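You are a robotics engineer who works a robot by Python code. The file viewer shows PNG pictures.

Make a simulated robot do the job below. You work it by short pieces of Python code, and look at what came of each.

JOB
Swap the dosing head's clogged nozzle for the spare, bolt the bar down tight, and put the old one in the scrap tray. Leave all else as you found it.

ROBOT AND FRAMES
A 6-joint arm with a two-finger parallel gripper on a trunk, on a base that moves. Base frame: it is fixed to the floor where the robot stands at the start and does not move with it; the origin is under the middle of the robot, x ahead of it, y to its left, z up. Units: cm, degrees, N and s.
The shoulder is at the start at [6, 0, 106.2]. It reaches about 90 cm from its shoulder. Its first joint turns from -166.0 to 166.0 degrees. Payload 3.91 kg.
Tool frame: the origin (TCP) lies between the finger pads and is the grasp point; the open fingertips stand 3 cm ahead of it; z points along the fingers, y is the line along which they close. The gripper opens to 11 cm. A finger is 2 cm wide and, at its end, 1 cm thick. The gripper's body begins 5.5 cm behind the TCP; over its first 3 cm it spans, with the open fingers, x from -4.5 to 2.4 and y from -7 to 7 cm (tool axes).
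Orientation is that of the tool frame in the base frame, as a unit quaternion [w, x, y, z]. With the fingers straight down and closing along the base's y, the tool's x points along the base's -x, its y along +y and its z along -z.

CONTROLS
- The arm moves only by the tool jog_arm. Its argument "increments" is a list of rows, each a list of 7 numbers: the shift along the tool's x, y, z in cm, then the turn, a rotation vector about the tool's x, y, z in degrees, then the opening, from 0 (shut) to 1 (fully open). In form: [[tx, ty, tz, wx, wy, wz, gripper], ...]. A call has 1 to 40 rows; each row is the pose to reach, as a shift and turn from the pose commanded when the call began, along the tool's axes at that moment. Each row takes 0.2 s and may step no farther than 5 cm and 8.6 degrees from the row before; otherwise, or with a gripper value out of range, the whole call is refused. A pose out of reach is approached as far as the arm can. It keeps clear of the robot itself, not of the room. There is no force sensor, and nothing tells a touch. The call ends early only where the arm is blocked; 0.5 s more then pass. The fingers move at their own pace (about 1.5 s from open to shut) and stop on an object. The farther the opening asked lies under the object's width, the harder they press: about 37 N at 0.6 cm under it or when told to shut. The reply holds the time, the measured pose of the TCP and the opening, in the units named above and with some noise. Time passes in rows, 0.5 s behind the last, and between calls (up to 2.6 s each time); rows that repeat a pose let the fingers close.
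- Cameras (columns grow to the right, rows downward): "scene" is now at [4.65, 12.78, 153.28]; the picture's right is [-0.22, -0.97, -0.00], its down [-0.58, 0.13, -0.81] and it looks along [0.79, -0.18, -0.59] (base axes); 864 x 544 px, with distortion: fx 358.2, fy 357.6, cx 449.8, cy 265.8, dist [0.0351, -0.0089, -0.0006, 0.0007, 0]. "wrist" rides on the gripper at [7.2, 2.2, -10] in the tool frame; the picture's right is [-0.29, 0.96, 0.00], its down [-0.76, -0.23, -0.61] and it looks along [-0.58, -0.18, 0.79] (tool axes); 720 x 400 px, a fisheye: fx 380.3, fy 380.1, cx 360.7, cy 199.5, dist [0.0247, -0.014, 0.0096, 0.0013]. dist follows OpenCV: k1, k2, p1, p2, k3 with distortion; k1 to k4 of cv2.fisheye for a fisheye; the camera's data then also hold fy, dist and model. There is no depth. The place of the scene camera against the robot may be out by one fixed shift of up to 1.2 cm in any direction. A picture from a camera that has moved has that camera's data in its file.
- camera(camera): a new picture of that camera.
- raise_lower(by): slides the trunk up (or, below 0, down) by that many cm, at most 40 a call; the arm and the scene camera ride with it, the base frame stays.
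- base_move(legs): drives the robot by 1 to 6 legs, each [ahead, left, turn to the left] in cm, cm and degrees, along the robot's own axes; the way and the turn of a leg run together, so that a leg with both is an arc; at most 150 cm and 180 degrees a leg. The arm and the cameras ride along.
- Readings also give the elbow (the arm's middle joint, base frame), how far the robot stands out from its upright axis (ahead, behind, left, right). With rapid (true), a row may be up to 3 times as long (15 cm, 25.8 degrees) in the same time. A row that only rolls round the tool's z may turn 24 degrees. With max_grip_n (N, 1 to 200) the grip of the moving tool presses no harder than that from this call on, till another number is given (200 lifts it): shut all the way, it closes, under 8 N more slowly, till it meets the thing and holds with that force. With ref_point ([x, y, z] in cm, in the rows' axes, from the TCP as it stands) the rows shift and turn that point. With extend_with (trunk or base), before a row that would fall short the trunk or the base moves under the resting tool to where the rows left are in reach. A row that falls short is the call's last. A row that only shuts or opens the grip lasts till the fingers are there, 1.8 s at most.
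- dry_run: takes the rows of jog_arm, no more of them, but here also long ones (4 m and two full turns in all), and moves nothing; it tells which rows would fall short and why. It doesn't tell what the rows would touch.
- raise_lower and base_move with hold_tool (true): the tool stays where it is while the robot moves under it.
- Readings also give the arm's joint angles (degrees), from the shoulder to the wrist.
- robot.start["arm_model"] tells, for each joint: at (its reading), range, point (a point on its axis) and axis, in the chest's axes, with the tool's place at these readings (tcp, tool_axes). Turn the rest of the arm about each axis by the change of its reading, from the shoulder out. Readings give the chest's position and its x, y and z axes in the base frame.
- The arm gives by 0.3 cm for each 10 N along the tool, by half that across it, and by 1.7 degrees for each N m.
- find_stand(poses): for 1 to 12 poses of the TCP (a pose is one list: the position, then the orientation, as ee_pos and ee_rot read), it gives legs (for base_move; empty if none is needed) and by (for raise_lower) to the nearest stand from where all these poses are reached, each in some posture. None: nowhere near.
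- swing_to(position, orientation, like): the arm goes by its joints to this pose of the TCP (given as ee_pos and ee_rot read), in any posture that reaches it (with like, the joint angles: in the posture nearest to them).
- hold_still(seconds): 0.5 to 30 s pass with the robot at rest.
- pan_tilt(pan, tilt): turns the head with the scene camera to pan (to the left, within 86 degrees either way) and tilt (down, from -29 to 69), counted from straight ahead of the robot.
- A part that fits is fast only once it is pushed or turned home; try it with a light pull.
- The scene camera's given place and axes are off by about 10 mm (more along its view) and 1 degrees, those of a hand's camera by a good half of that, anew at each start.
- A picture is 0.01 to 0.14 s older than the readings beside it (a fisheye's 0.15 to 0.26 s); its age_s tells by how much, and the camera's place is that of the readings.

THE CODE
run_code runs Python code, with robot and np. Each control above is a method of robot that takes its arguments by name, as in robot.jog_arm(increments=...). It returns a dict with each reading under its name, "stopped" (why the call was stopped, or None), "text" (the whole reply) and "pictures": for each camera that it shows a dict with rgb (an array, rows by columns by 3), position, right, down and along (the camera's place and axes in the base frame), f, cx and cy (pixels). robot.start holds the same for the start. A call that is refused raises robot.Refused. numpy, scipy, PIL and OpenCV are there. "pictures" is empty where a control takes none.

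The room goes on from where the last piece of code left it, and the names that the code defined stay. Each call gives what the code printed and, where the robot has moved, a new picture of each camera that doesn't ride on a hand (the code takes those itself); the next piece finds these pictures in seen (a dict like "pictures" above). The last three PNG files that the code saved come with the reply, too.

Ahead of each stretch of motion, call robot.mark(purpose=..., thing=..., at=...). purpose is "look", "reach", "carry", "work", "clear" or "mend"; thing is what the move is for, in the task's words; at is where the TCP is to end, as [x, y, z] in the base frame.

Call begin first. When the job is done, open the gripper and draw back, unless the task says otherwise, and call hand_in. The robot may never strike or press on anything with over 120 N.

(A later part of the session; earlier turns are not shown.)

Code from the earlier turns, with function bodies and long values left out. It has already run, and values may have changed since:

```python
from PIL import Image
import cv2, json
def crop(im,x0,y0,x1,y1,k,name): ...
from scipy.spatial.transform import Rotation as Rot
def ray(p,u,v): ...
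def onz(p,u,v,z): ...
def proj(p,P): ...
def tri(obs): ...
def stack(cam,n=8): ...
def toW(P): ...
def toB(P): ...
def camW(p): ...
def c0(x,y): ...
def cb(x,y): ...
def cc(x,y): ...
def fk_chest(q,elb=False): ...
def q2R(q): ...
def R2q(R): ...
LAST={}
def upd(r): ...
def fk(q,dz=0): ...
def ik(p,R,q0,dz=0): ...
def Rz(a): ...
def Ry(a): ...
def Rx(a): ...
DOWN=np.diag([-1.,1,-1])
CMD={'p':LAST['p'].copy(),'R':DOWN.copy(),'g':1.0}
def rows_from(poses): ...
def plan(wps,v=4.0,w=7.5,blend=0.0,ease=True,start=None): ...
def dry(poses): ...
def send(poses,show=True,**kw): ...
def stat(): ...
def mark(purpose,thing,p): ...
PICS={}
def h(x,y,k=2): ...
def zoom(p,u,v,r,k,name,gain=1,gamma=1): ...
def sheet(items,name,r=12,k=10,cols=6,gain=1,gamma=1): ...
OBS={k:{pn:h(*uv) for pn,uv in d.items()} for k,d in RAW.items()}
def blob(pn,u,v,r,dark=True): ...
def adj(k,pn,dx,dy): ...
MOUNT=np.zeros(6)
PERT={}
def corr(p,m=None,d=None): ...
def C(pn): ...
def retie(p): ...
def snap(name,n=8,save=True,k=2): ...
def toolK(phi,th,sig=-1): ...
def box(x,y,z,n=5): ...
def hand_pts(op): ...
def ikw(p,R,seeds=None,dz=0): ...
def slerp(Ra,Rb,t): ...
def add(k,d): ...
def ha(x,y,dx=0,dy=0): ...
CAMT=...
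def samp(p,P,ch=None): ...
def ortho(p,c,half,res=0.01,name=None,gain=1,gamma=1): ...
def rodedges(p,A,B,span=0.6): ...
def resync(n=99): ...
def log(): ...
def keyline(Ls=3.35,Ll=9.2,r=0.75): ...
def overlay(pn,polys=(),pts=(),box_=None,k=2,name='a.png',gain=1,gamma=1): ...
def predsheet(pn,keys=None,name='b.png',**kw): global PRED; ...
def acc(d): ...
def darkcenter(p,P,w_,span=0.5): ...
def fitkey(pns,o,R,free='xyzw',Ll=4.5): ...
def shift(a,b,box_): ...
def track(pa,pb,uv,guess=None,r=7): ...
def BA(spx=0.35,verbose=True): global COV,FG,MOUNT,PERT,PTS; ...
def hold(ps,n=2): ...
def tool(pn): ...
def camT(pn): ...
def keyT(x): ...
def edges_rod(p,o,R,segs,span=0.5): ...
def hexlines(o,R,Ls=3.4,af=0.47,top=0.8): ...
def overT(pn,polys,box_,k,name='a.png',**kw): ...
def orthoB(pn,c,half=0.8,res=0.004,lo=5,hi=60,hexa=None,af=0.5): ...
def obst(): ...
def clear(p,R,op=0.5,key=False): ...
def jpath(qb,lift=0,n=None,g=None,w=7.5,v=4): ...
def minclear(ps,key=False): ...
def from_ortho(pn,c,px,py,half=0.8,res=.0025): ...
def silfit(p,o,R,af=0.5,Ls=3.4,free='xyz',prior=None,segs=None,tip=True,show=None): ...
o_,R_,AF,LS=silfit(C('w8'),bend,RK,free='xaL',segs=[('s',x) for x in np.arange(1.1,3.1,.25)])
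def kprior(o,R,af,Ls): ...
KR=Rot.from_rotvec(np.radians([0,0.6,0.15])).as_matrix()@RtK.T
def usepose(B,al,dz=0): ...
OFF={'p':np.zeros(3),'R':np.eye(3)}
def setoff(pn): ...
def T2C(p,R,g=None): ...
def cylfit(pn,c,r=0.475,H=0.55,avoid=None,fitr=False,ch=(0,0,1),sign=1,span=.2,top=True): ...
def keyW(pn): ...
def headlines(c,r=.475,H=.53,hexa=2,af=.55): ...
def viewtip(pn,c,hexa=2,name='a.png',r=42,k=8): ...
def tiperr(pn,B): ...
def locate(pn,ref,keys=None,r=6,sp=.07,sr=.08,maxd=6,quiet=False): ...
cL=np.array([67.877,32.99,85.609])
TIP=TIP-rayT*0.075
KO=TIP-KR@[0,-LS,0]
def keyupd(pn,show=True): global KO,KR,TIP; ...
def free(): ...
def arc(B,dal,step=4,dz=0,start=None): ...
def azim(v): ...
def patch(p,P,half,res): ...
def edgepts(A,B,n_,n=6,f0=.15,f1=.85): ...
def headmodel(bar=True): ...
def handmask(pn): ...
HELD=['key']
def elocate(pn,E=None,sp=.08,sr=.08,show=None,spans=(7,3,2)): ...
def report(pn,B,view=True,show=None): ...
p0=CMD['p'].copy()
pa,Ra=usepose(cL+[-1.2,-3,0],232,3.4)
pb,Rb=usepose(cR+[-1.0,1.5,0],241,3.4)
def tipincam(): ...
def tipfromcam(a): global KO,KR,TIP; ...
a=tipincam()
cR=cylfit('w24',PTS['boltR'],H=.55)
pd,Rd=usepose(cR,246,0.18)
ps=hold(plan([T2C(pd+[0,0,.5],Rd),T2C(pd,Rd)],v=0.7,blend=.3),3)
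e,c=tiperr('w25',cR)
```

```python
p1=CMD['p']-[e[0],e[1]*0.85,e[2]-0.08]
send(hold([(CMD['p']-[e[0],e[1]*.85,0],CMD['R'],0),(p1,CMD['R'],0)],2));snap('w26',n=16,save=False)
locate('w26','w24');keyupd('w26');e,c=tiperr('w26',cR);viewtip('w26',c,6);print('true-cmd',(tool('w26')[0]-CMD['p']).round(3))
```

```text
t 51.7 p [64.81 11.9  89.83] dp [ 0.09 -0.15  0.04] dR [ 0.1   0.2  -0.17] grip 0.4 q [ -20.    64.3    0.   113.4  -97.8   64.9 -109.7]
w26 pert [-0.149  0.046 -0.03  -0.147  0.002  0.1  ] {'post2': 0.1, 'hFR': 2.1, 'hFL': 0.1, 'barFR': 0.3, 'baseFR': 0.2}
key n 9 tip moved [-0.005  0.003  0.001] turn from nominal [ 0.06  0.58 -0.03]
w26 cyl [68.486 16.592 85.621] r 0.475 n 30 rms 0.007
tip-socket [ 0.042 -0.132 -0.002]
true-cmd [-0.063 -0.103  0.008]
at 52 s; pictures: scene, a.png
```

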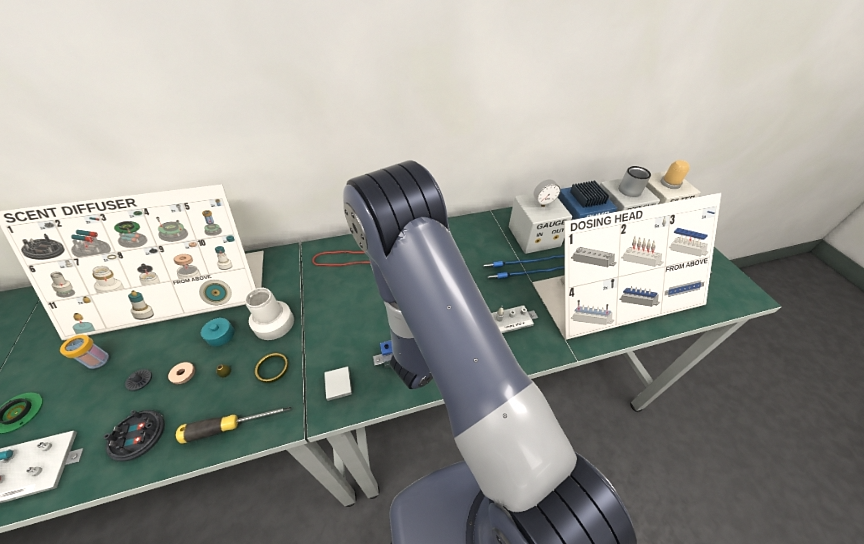

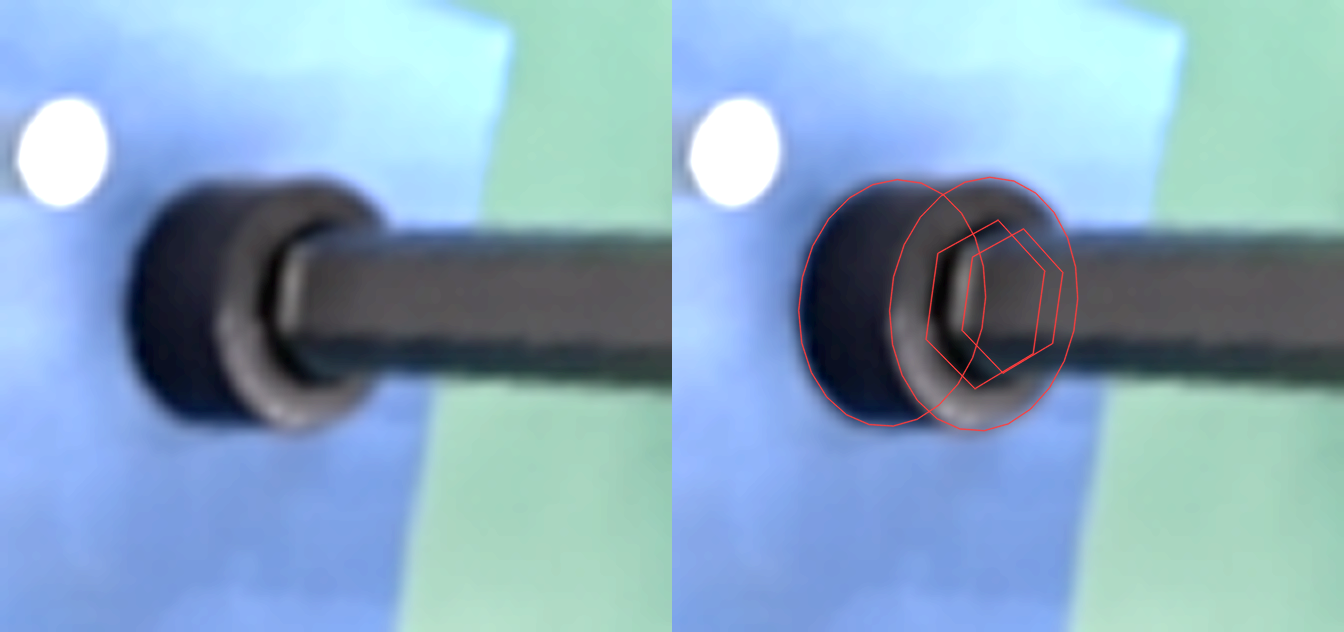

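```python
p1=CMD['p']-[e[0]*.7,e[1]*0.65,0];R=CMD['R']
ps=[(p1,R,0)]+[(p1-[0,0,z],R,0) for z in(.05,.12,.22,.33)]
send(hold(ps,2));snap('w27',n=16,save=False)
locate('w27','w24');keyupd('w27');e,c=tiperr('w27',cR);viewtip('w27',c,6);print('true-cmd',(tool('w27')[0]-CMD['p']).round(3))
```

```text
t 53.2 p [64.78 12.16 89.65] dp [0.09 0.02 0.19] dR [ 0.01  0.18 -0.06] grip 0.4 q [ -20.2   64.9    0.   113.   -97.8   64.9 -109.4]
w27 pert [-0.187 -0.011 -0.068 -0.132  0.011  0.055] {'post2': 1.0, 'hFR': 2.3, 'hFL': 1.3, 'barFR': 0.3, 'baseFR': 0.8}
key n 9 tip moved [-0.001 -0.005 -0.001] turn from nominal [ 0.04  0.59 -0.07]
w27 cyl [68.462 16.6   85.621] r 0.477 n 31 rms 0.01
tip-socket [-0.009  0.057 -0.228]
true-cmd [-0.1    0.008  0.12 ]
at 53 s; pictures: scene, a.png
```

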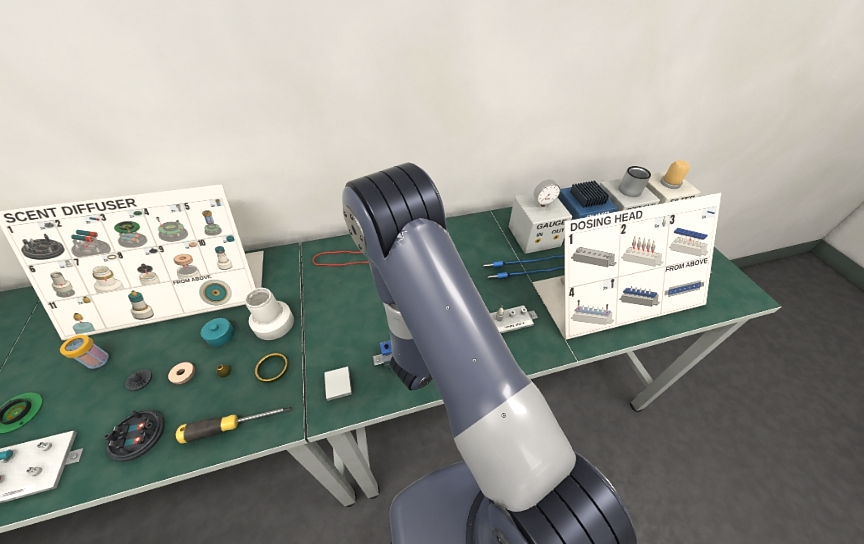

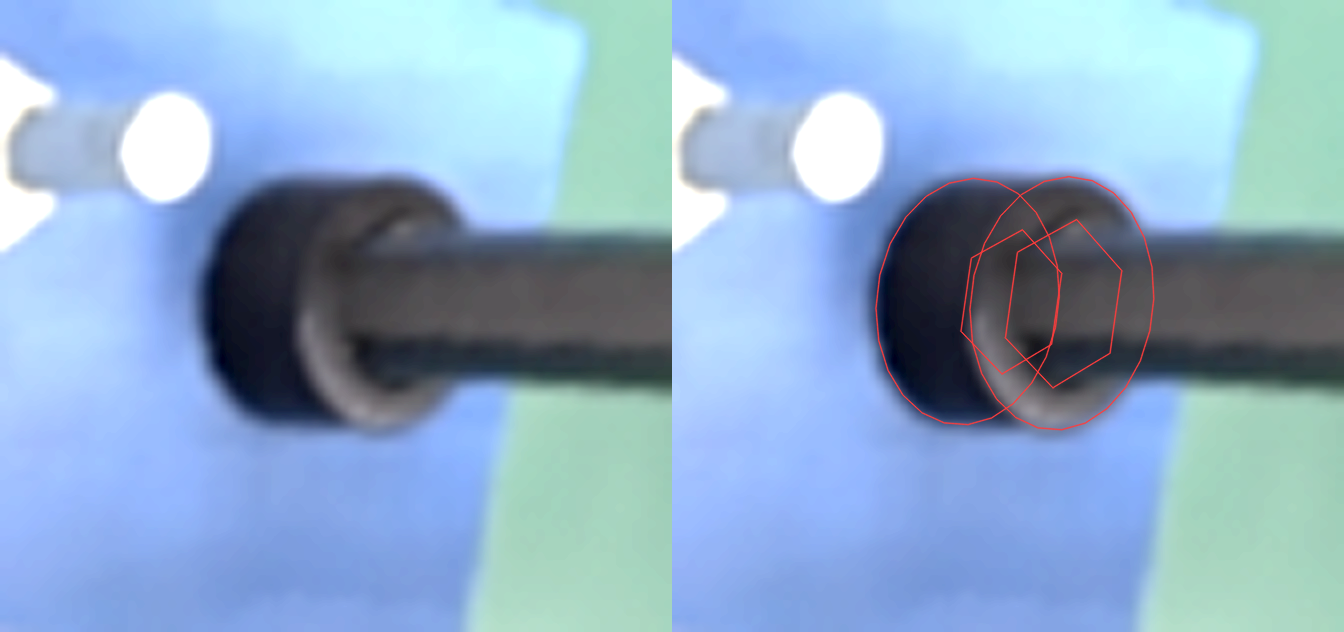

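```python
OFF['p']=np.array([0.07,0.03,-0.05]);OFF['R']=Rot.from_rotvec(np.radians([.13,-.2,0.04])).as_matrix()
cR=np.array([68.485,16.6,85.62])
mark('work','right bolt, loosen with the hex key',arc(cR,40)[-1][0])
def give():
    fp,fR=free();G=KO+KR@[6.6,0,0];K=LAST['R']@KR
    print('alpha',azim(K[:,0]).round(1),'give grip (a,up,n)',(K.T@(LAST['p']+LAST['R']@G-fp-fR@G)).round(2),'rot',(K.T@Rot.from_matrix(LAST['R']@fR.T).as_rotvec(degrees=True)).round(2))
give()
send(hold(arc(cR,9,2.25,dz=-0.1),1));give();snap('w28',n=12,save=False);keyupd('w28');e,c=tiperr('w28',cR);viewtip('w28',c,6)
```

```text
alpha 245.9 give grip (a,up,n) [-0.11  0.13 -0.12] rot [-0.04 -0.02 -0.13]
t 54.3 p [65.45 11.57 89.53] dp [ 0.01 -0.02  0.17] dR [ 0.16 -0.17 -0.1 ] grip 0.4 q [ -17.3   65.5    0.   116.7 -111.6   66.1 -104.7]
alpha 254.9 give grip (a,up,n) [-0.04  0.12 -0.08] rot [ 0.28 -0.06 -0.37]
key n 7 tip moved [ 0.006 -0.003  0.009] turn from nominal [-0.02  0.52 -0.08]
w28 cyl [68.621 16.591 85.62 ] r 0.475 n 30 rms 0.01
tip-socket [-0.022  0.052 -0.243]
at 54 s; pictures: scene, a.png
```

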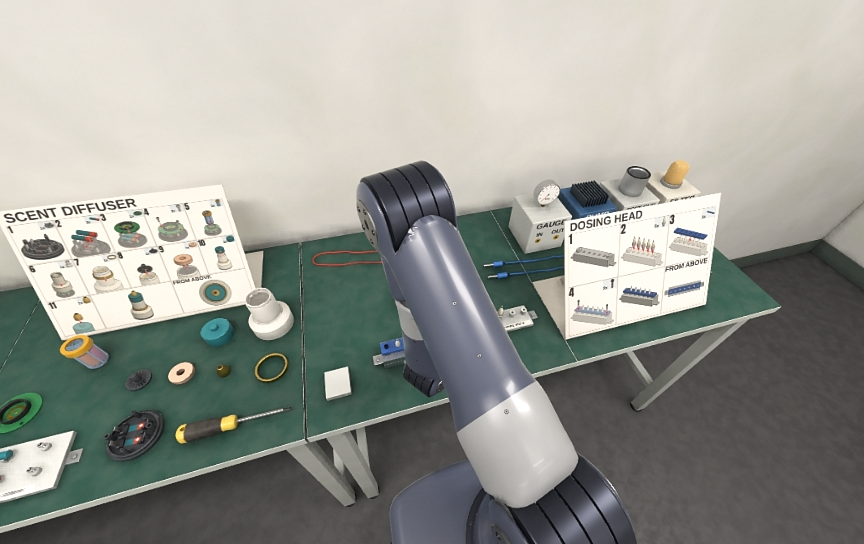

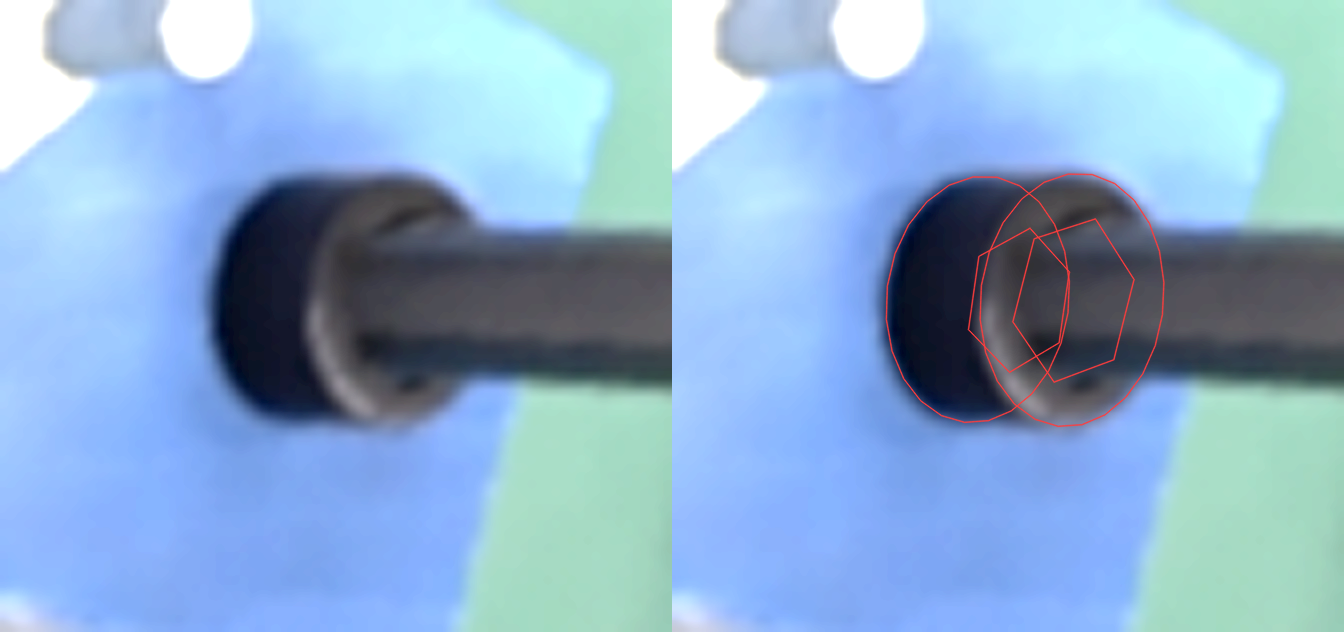

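```python
send(hold(arc(cR,6,2,dz=0.03),1));give();snap('w29',n=12,save=False);keyupd('w29');e,c=tiperr('w29',cR)
print(dry(arc(cR,24,3)))
```

```text
t 55.2 p [65.99 11.35 89.52] dp [-0.    0.05  0.13] dR [0.01 0.03 0.16] grip 0.4 q [ -14.5   65.7    0.   118.8 -121.1   67.5 -102.8]
alpha 261.1 give grip (a,up,n) [-0.1   0.08 -0.06] rot [ 0.14  0.2  -0.17]
key n 5 tip moved [ 0.008 -0.04   0.025] turn from nominal [-0.4   0.38 -0.31]
w29 cyl [68.564 16.696 85.62 ] r 0.475 n 30 rms 0.005
tip-socket [-0.012  0.014 -0.325]
every row is in reach
at 55 s; pictures: scene
```

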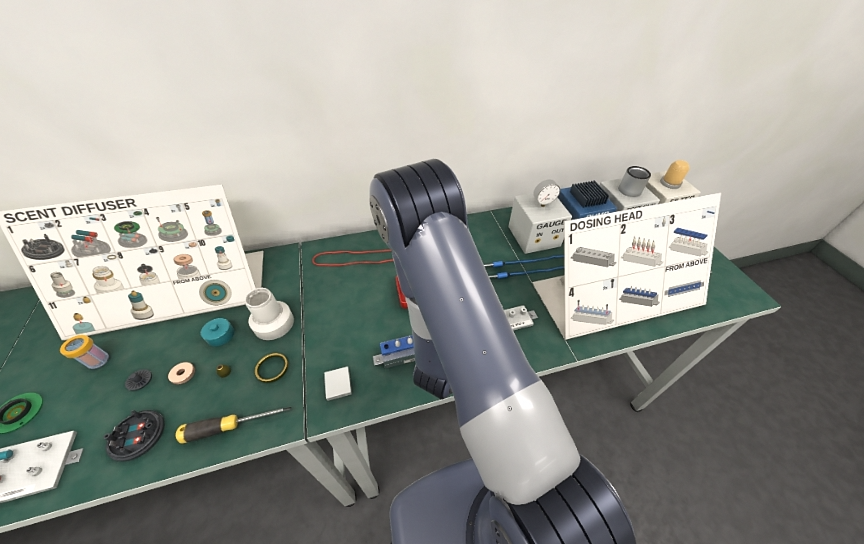

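```python
ps=arc(cR,23,3.3);pe,Re,_=ps[-1]
ps+=plan([(pe+[0,0,.6],None,0,.5),(pe+[0,0,2.6],None,0,1.5)],start=ps[-1])
print(dry(ps));send(hold(ps,1));snap('w30',n=16,save=False);keyupd('w30')
c=cylfit('w30',cR,H=.55)
Image.fromarray(np.hstack([orthoB('w30',c,half=.7,res=.0025,lo=0,hi=70),orthoB('w30',c,half=.7,res=.0025,lo=0,hi=70,hexa=38,af=.55)])).save('b.png')
crop(PICS['w30']['rgb'],0,0,400,200,3.5,'a.png')
```

```text
every row is in reach
t 57.9 p [68.41 10.49 91.86] dp [ 0.14 -0.22 -0.13] dR [-0.21  0.14  0.01] grip 0.4 q [   0.    61.9    0.   125.1 -157.7   71.9 -104.6]
key n 5 tip moved [-0.015 -0.013 -0.021] turn from nominal [-0.39  0.57 -0.43]
w30 cyl [68.517 16.519 85.62 ] r 0.475 n 21 rms 0.032
at 58 s; pictures: scene, b.png, a.png
```

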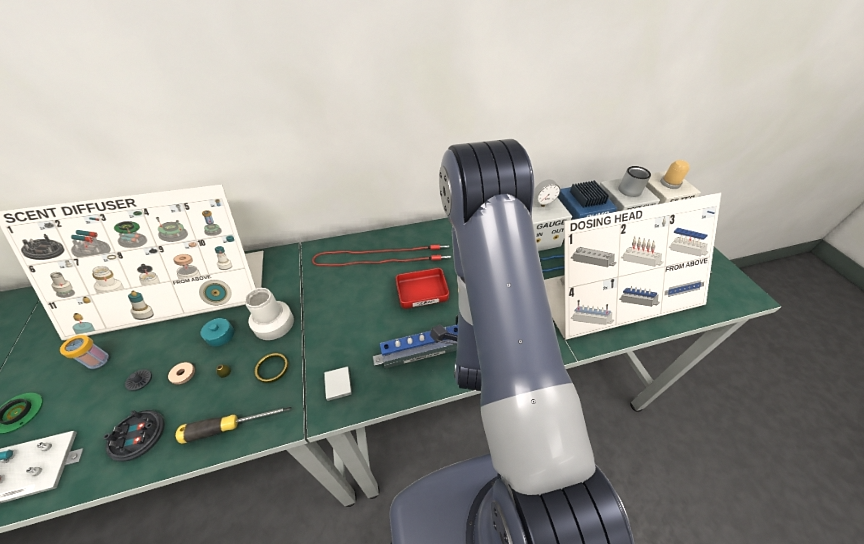

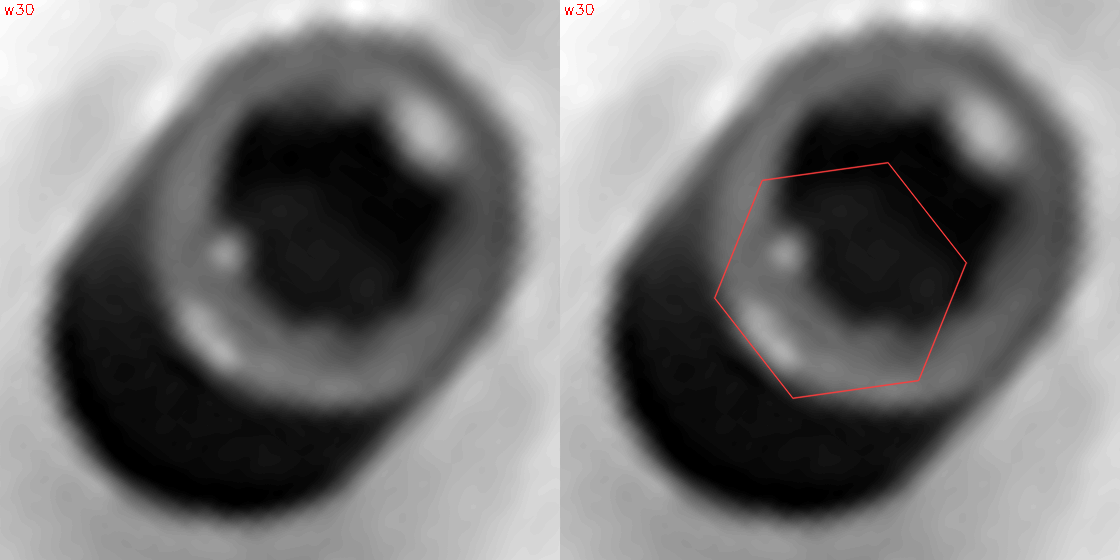

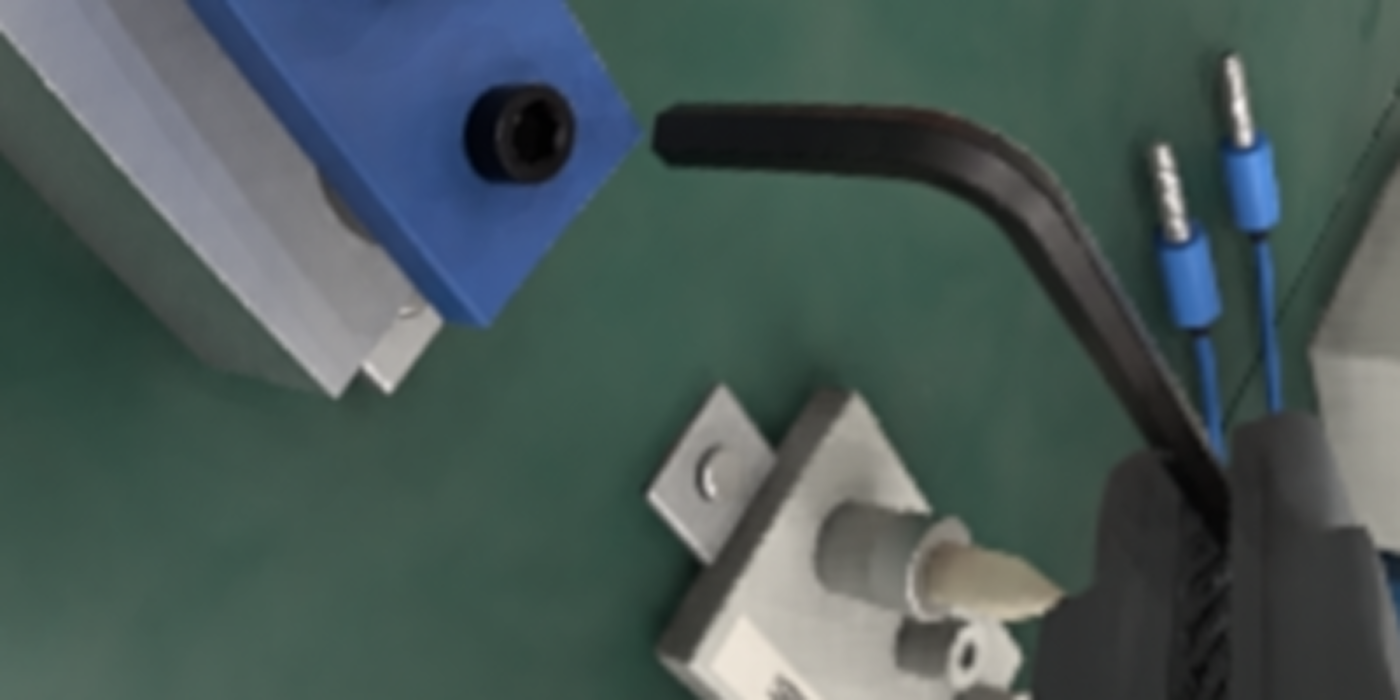

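```python
BEND0=np.array([62.02,46.06,81.63]);RK0=Rz(1.8)
def placepose(dz=0): R=RK0@KR.T;return BEND0+[0,0,dz]-R@KO,R
OFF['p']=np.array([0.0,0.0,0.0]);OFF['R']=Rot.from_rotvec(np.radians([.12,-.15,0])).as_matrix()
pp,Rp=placepose(3.0);pp,Rp,_=T2C(pp,Rp)
qb=ikw(pp,Rp,[[-53,65,0,82,-58,53,86]])[0]
for lift in(4,6,8):
    ps=jpath(qb,lift=lift,w=8);print(lift,len(ps),minclear(ps,True))
for p,R,g in ps[::3]: print(p.round(0),clear(p,R,key=True))
```

```text
4 34 {'fing': ('table', 3.1), 'body': ('noz', 2.2), 'back': ('noz', 4.2), 'cam': ('table', 5.5), 'key': ('noz', 2.5)}
6 34 {'fing': ('table', 3.1), 'body': ('noz', 3.8), 'back': ('noz', 5.7), 'cam': ('table', 5.5), 'key': ('noz', 2.5)}
8 34 {'fing': ('table', 3.1), 'body': ('noz', 4.8), 'back': ('noz', 6.8), 'cam': ('table', 5.5), 'key': ('noz', 2.5)}
[68. 11. 92.] {'fing': ('bar', 6.2), 'body': ('bar', 6.6), 'back': ('table', 8.6), 'cam': ('noz', 7.5), 'key': ('noz', 2.5)}
[70. 12. 94.] {'fing': ('bar', 7.8), 'body': ('noz', 5.0), 'back': ('noz', 7.0), 'cam': ('noz', 11.0), 'key': ('noz', 6.4)}
[72. 14. 97.] {'fing': ('noz', 9.0), 'body': ('noz', 5.4), 'back': ('noz', 7.6), 'cam': ('noz', 14.5), 'key': ('spare', 10.7)}
[73. 16. 98.] {'fing': ('noz', 9.9), 'body': ('noz', 5.4), 'back': ('noz', 7.2), 'cam': ('noz', 17.3), 'key': ('bar', 11.7)}
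[74. 19. 99.] {'fing': ('noz', 11.5), 'body': ('noz', 7.9), 'back': ('noz', 8.6), 'cam': ('noz', 19.2), 'key': ('noz', 11.5)}
[74. 22. 99.] {'fing': ('noz', 11.2), 'body': ('noz', 9.4), 'back': ('noz', 10.8), 'cam': ('noz', 19.3), 'key': ('noz', 11.5)}
[74. 25. 98.] {'fing': ('noz', 9.9), 'body': ('noz', 7.3), 'back': ('noz', 9.4), 'cam': ('noz', 16.9), 'key': ('noz', 11.2)}
[74. 29. 96.] {'fing': ('noz', 8.4), 'body': ('noz', 6.0), 'back': ('bar', 8.6), 'cam': ('noz', 13.9), 'key': ('noz', 10.4)}
[73. 34. 94.] {'fing': ('noz', 6.5), 'body': ('bar', 7.2), 'back': ('bar', 9.8), 'cam': ('noz', 11.6), 'key': ('noz', 8.1)}
[71. 39. 91.] {'fing': ('bar', 5.0), 'body': ('table', 8.9), 'back': ('table', 10.6), 'cam': ('bar', 11.4), 'key': ('bar', 6.1)}
[69. 44. 88.] {'fing': ('table', 5.1), 'body': ('table', 6.6), 'back': ('table', 8.0), 'cam': ('table', 7.8), 'key': ('bar', 5.2)}
[68. 47. 86.] {'fing': ('table', 3.0), 'body': ('table', 5.6), 'back': ('table', 7.0), 'cam': ('table', 5.5), 'key': ('table', 4.6)}
at 58 s; pictures: none, as the robot has not moved
```

```python
ps=jpath(qb,lift=6,w=8);p1,R1,_=T2C(*placepose(0.5))
ps=ps[:-2]+plan([(pp,Rp,0),(p1,R1,0)],v=1.5,start=ps[-3],blend=.3)[0:];ps=hold(ps,2)
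print(len(ps),dry(ps))
mark('carry','hex key back to its block',p1)
send(ps);snap('w31',n=12,save=False);keyupd('w31');locate('w31','w8')
o,R=keyW('w31');print(o-BEND0,Rot.from_matrix(R).as_rotvec(degrees=True))
overlay('w31',[BEND0+keyline(LS)@RK0.T],list(PTS.values()),(0,0,420,200),3.5,gain=1.5,gamma=.8);
```

```text
40 every row is in reach
t 66.0 p [67.64 46.98 83.71] dp [-0.05 -0.19 -0.1 ] dR [-0.23  0.1   0.01] grip 0.4 q [-52.9  69.3   0.   81.7 -64.8  50.4  95. ]
key n 9 tip moved [-0.006  0.097 -0.091] turn from nominal [-0.15  1.36  0.35]
w31 pert [-0.018  0.131  0.038 -0.014  0.052 -0.025] {'barBL': 0.2, 'n1': 0.1, 'baseFL': 0.3, 'barFL': 0.1, 'tabL1': 0.6, 'tabL2': 0.2, 'blkBR': 0.1}
[-0.05200566  0.06286334  0.47475767] [0.10443984 0.29339177 0.7192087 ]
at 66 s; pictures: scene, a.png
```

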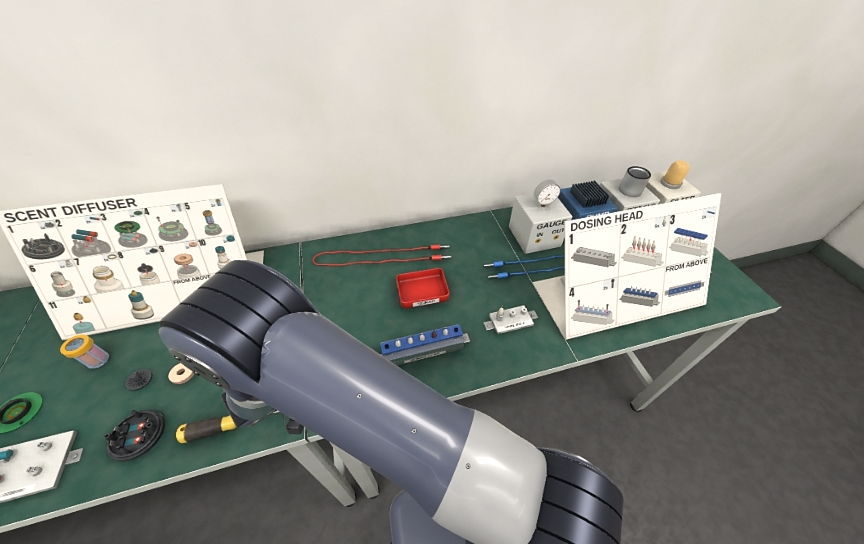

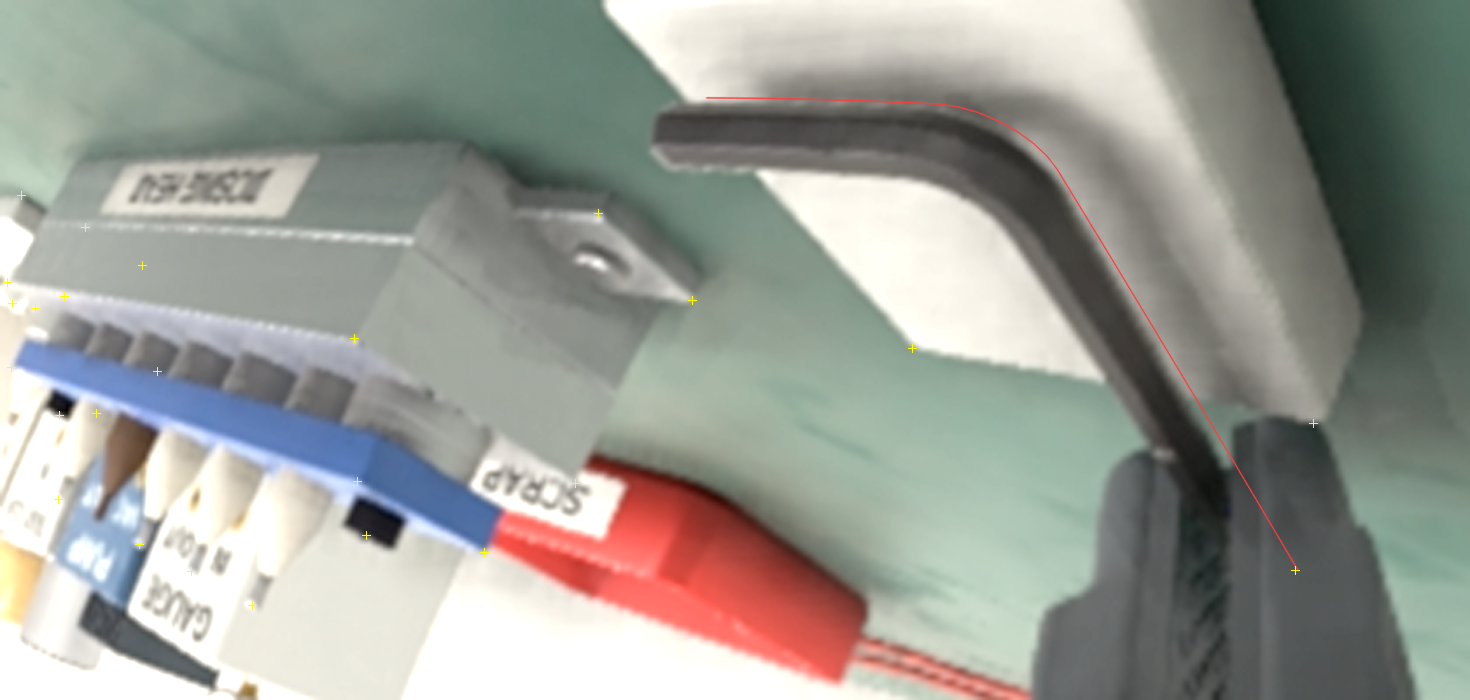

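```python
p1=CMD['p']+[0.03,-0.05,-0.45];R=CMD['R']
mark('carry','hex key onto its block',p1)
send([(CMD['p']+[0.02,-.03,-.28],R,0),(p1,R,0),(p1,R,0)],show=False)
p2=p1-R[:,2]*2.2+[0,0,0.8]
mark('clear','hex key',p2)
send([(p1,R,0.082),(p1-R[:,2]*.3,R,0.082)]+plan([(p1-R[:,2]*1.3,R,0.085),(p2,R,0.13)],v=1.2,start=(p1-R[:,2]*.3,R,0.082)))
HELD[0]=None
snap('w32',n=8,save=False)
overlay('w32',[BEND0+keyline(LS)@RK0.T],list(PTS.values()),(0,0,420,200),3.5,gain=1.5,gamma=.8);
```

```text
t 68.7 p [66.38 47.9  85.64] dp [-0.08 -0.1  -0.1 ] dR [ 0.04  0.18 -0.15] grip 1.49 q [-54.6  66.4   0.   83.1 -62.4  51.5  93.9]
at 69 s; pictures: scene, a.png
```

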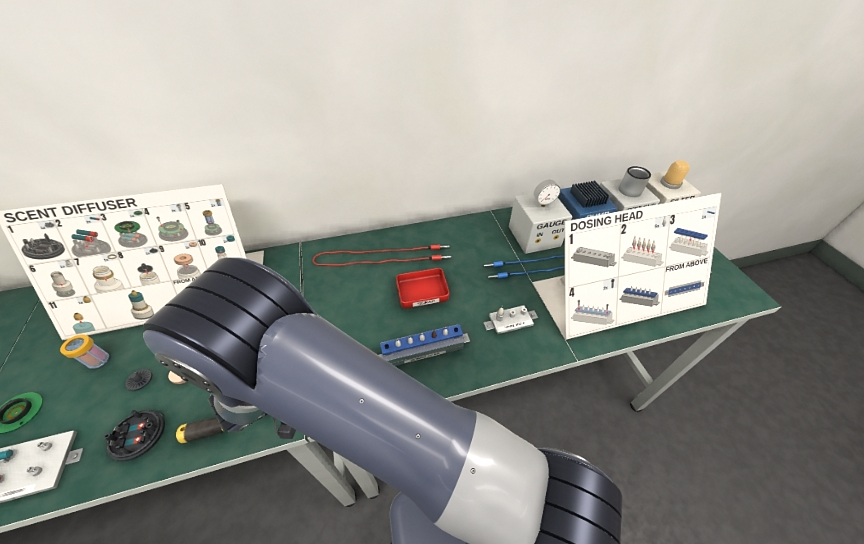

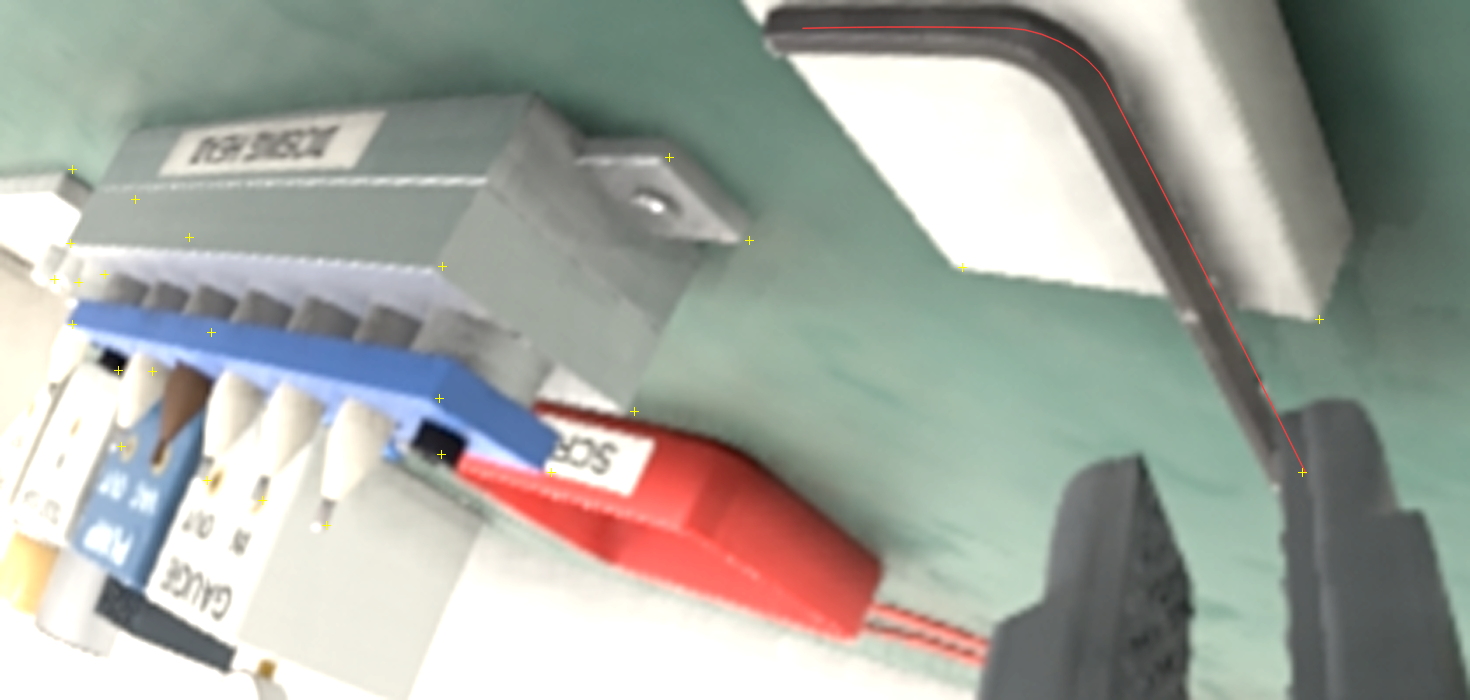

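```python
cL=PTS['boltL'].copy()
def vert(yaw): return Rz(yaw)@DOWN
def yaw_for(p,j7):
    q,_=ik(np.array(p),vert(0),[0,50,0,90,0,45,0]);return q[6]-j7,q
yL,q=yaw_for([*cL[:2],88.3],166);print(yL,q)
ph=np.array([*cL[:2],90.3]);pc,Rc,_=T2C(ph,vert(yL))
qb=ik(pc,Rc,[-20,50,0,90,0,45,166])[0];print(qb.round(1))
ps=jpath(qb,lift=3.5,g=0.135,w=8);ps[-1]=(pc,Rc,0.135);ps=hold(ps,2)
print(len(ps),minclear(ps),dry(ps))
for p,R,g in ps: print(p.round(1),clear(p,R,1.5)['fing'],end='; ')
```

```text
-146.11921546547228 [-20.2832939   51.95517924   0.          94.73336624   0.17218718  33.24123174  19.88078453]
[-20.3  49.1   0.   95.2   0.3  35.4 165.9]
24 {'fing': ('noz', 0.6), 'body': ('table', 5.3), 'back': ('table', 6.7), 'cam': ('table', 5.2)} every row is in reach
[66.5 47.7 85.9] ('table', 2.4); [66.6 46.7 86.3] ('table', 2.8); [66.6 45.5 86.9] ('table', 3.4); [66.6 44.4 87.5] ('table', 4.0); [66.6 43.3 88. ] ('table', 4.6); [66.6 42.3 88.5] ('table', 5.2); [66.5 41.4 89. ] ('bar', 4.6); [66.5 40.6 89.4] ('bar', 4.1); [66.4 39.8 89.8] ('bar', 3.8); [66.4 39.1 90.1] ('bar', 3.6); [66.4 38.4 90.3] ('bar', 3.5); [66.4 37.8 90.5] ('bar', 3.3); [66.4 37.2 90.6] ('bar', 3.2); [66.5 36.6 90.7] ('bar', 3.1); [66.6 36.1 90.7] ('bar', 3.0); [66.7 35.5 90.7] ('bar', 2.8); [66.9 35.  90.7] ('noz', 2.7); [67.1 34.5 90.6] ('noz', 2.1); [67.3 34.  90.5] ('noz', 1.6); [67.6 33.5 90.4] ('noz', 1.1); [67.8 33.1 90.3] ('noz', 0.7); [67.9 33.  90.3] ('noz', 0.6); [67.9 33.  90.3] ('noz', 0.6); [67.9 33.  90.3] ('noz', 0.6);
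at 69 s; pictures: scene
```

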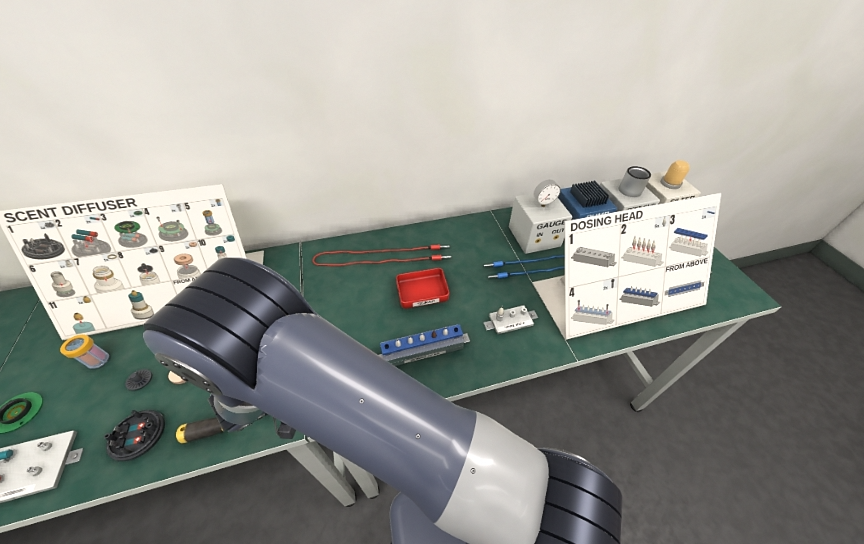

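```python
mark('reach','left bolt',ph)
send(ps);snap('w33',n=12)
def side(pn,c,half=(1.5,2),res=.006,gain=1.3):
    p=C(pn);v=np.array(c)-p['position'];u_=np.cross([0,0,1],v);u_/=np.linalg.norm(u_)
    a=np.arange(-half[0],half[0],res);z=np.arange(half[1],-half[1],-res);A,Z=np.meshgrid(a,z)
    uv=proj(p,np.array(c)+A.reshape(-1,1)*-u_+Z.reshape(-1,1)*[0,0,1]).reshape(*A.shape,2).astype(np.float32)
    im=np.clip(cv2.remap(p['rgb'].astype(np.float32),uv[...,0],uv[...,1],cv2.INTER_CUBIC)*gain,0,255).astype(np.uint8)
    for t in np.arange(-10,10,.5):
        x=int((t+half[0])/res);y=int((half[1]-t)/res)
        if 0<=x<im.shape[1]: im[::6,x]=(255,0,0)
        if 0<=y<im.shape[0]: im[y,::6]=(255,0,0)
    return im
n1=PTS['n1']
Image.fromarray(np.hstack([side(pn,[*n1[:2],85.5],(1.5,2.5)) for pn in('w8','w31','w7b')])).save('a.png')
```

```text
t 73.6 p [67.94 33.01 90.2 ] dp [ 0.07  0.03 -0.1 ] dR [-0.19  0.24 -0.27] grip 1.49 q [-20.4  49.    0.   95.    0.1  35.8 166.4]
at 74 s; pictures: scene, w33.png, a.png
```

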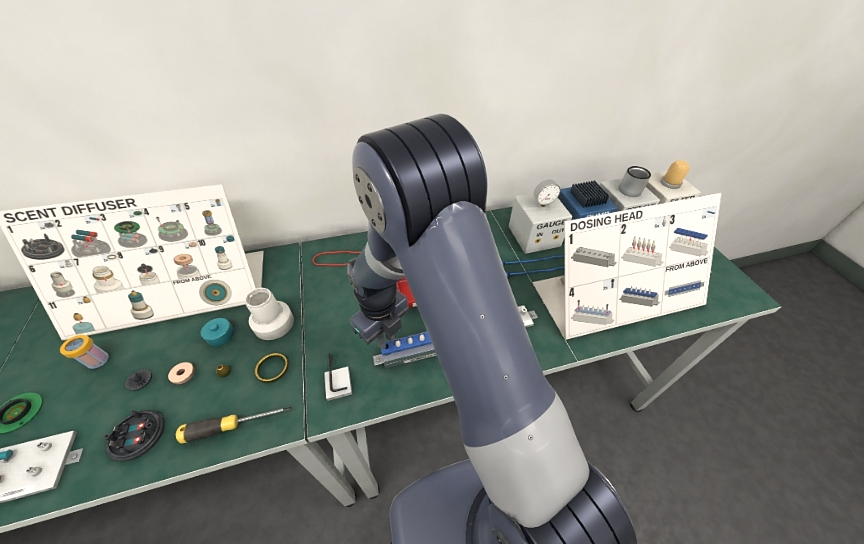

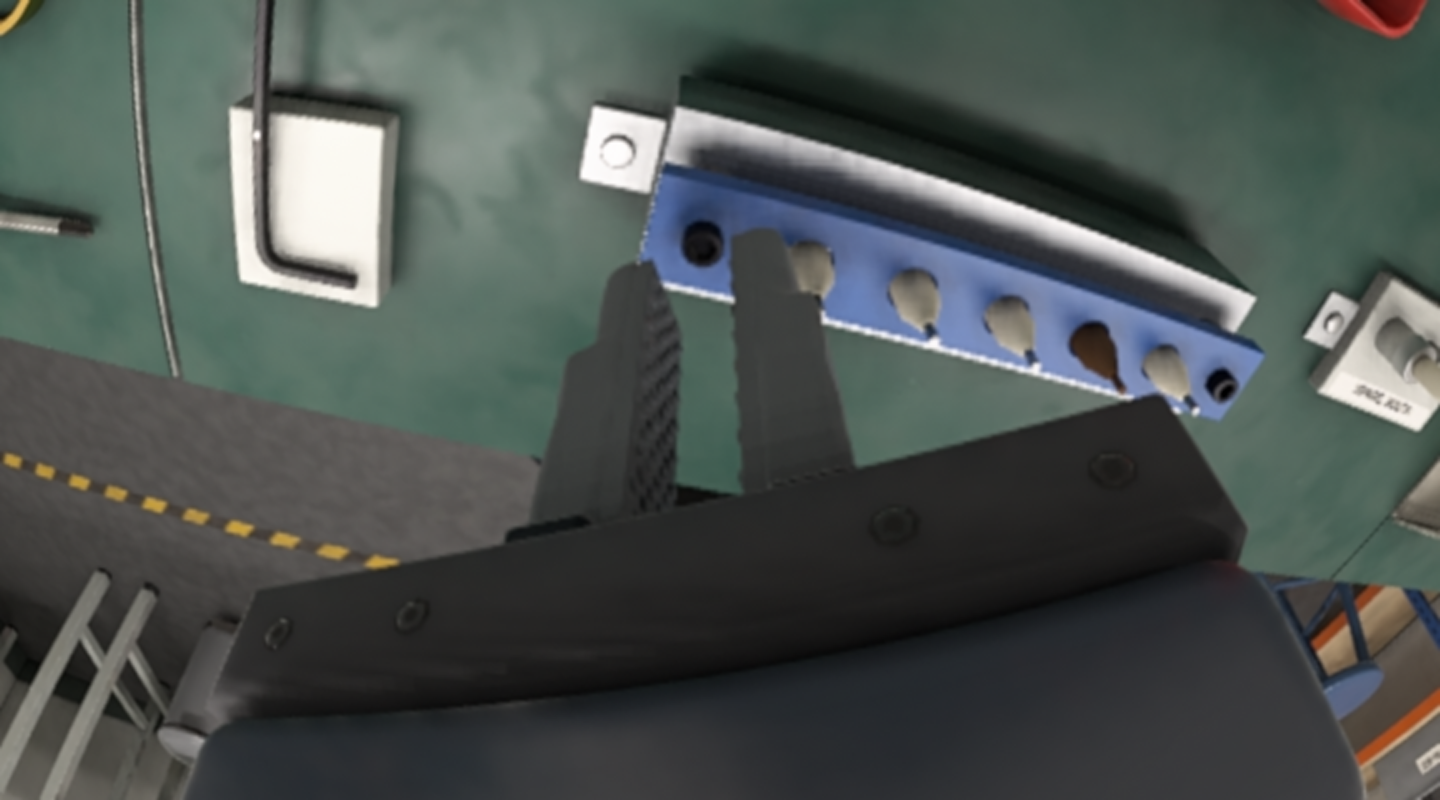

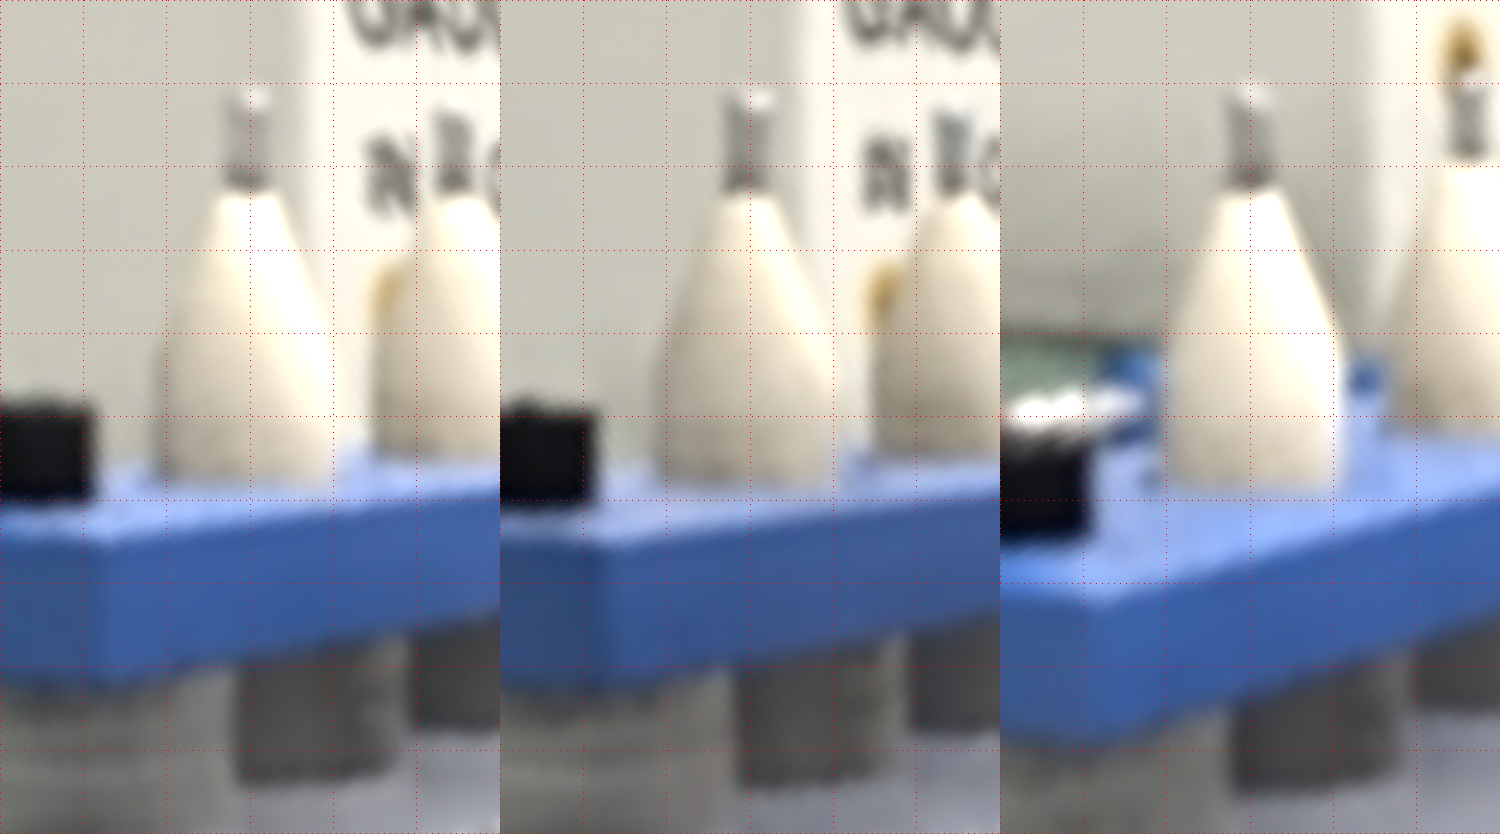

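```python
predsheet('w33',['barBR','barFR','barBL','barFL','baseBR','baseBL','tabL1','tabL2','n2','n3','n5','blkBR','blkBL','htab1','htab2','hFL','hFR'],gain=1.2,gamma=.8,cols=6)
c=cylfit('w33',cL,H=.55)
Image.fromarray(np.hstack([orthoB('w33',c,half=.7,res=.0025,lo=0,hi=70),orthoB('w33',c,half=.7,res=.0025,lo=0,hi=70,hexa=43,af=.55)])).save('a.png')
```

```text
w33 cyl [68.01  33.075 85.621] r 0.463 n 38 rms 0.014
at 74 s; pictures: b.png, a.png
```

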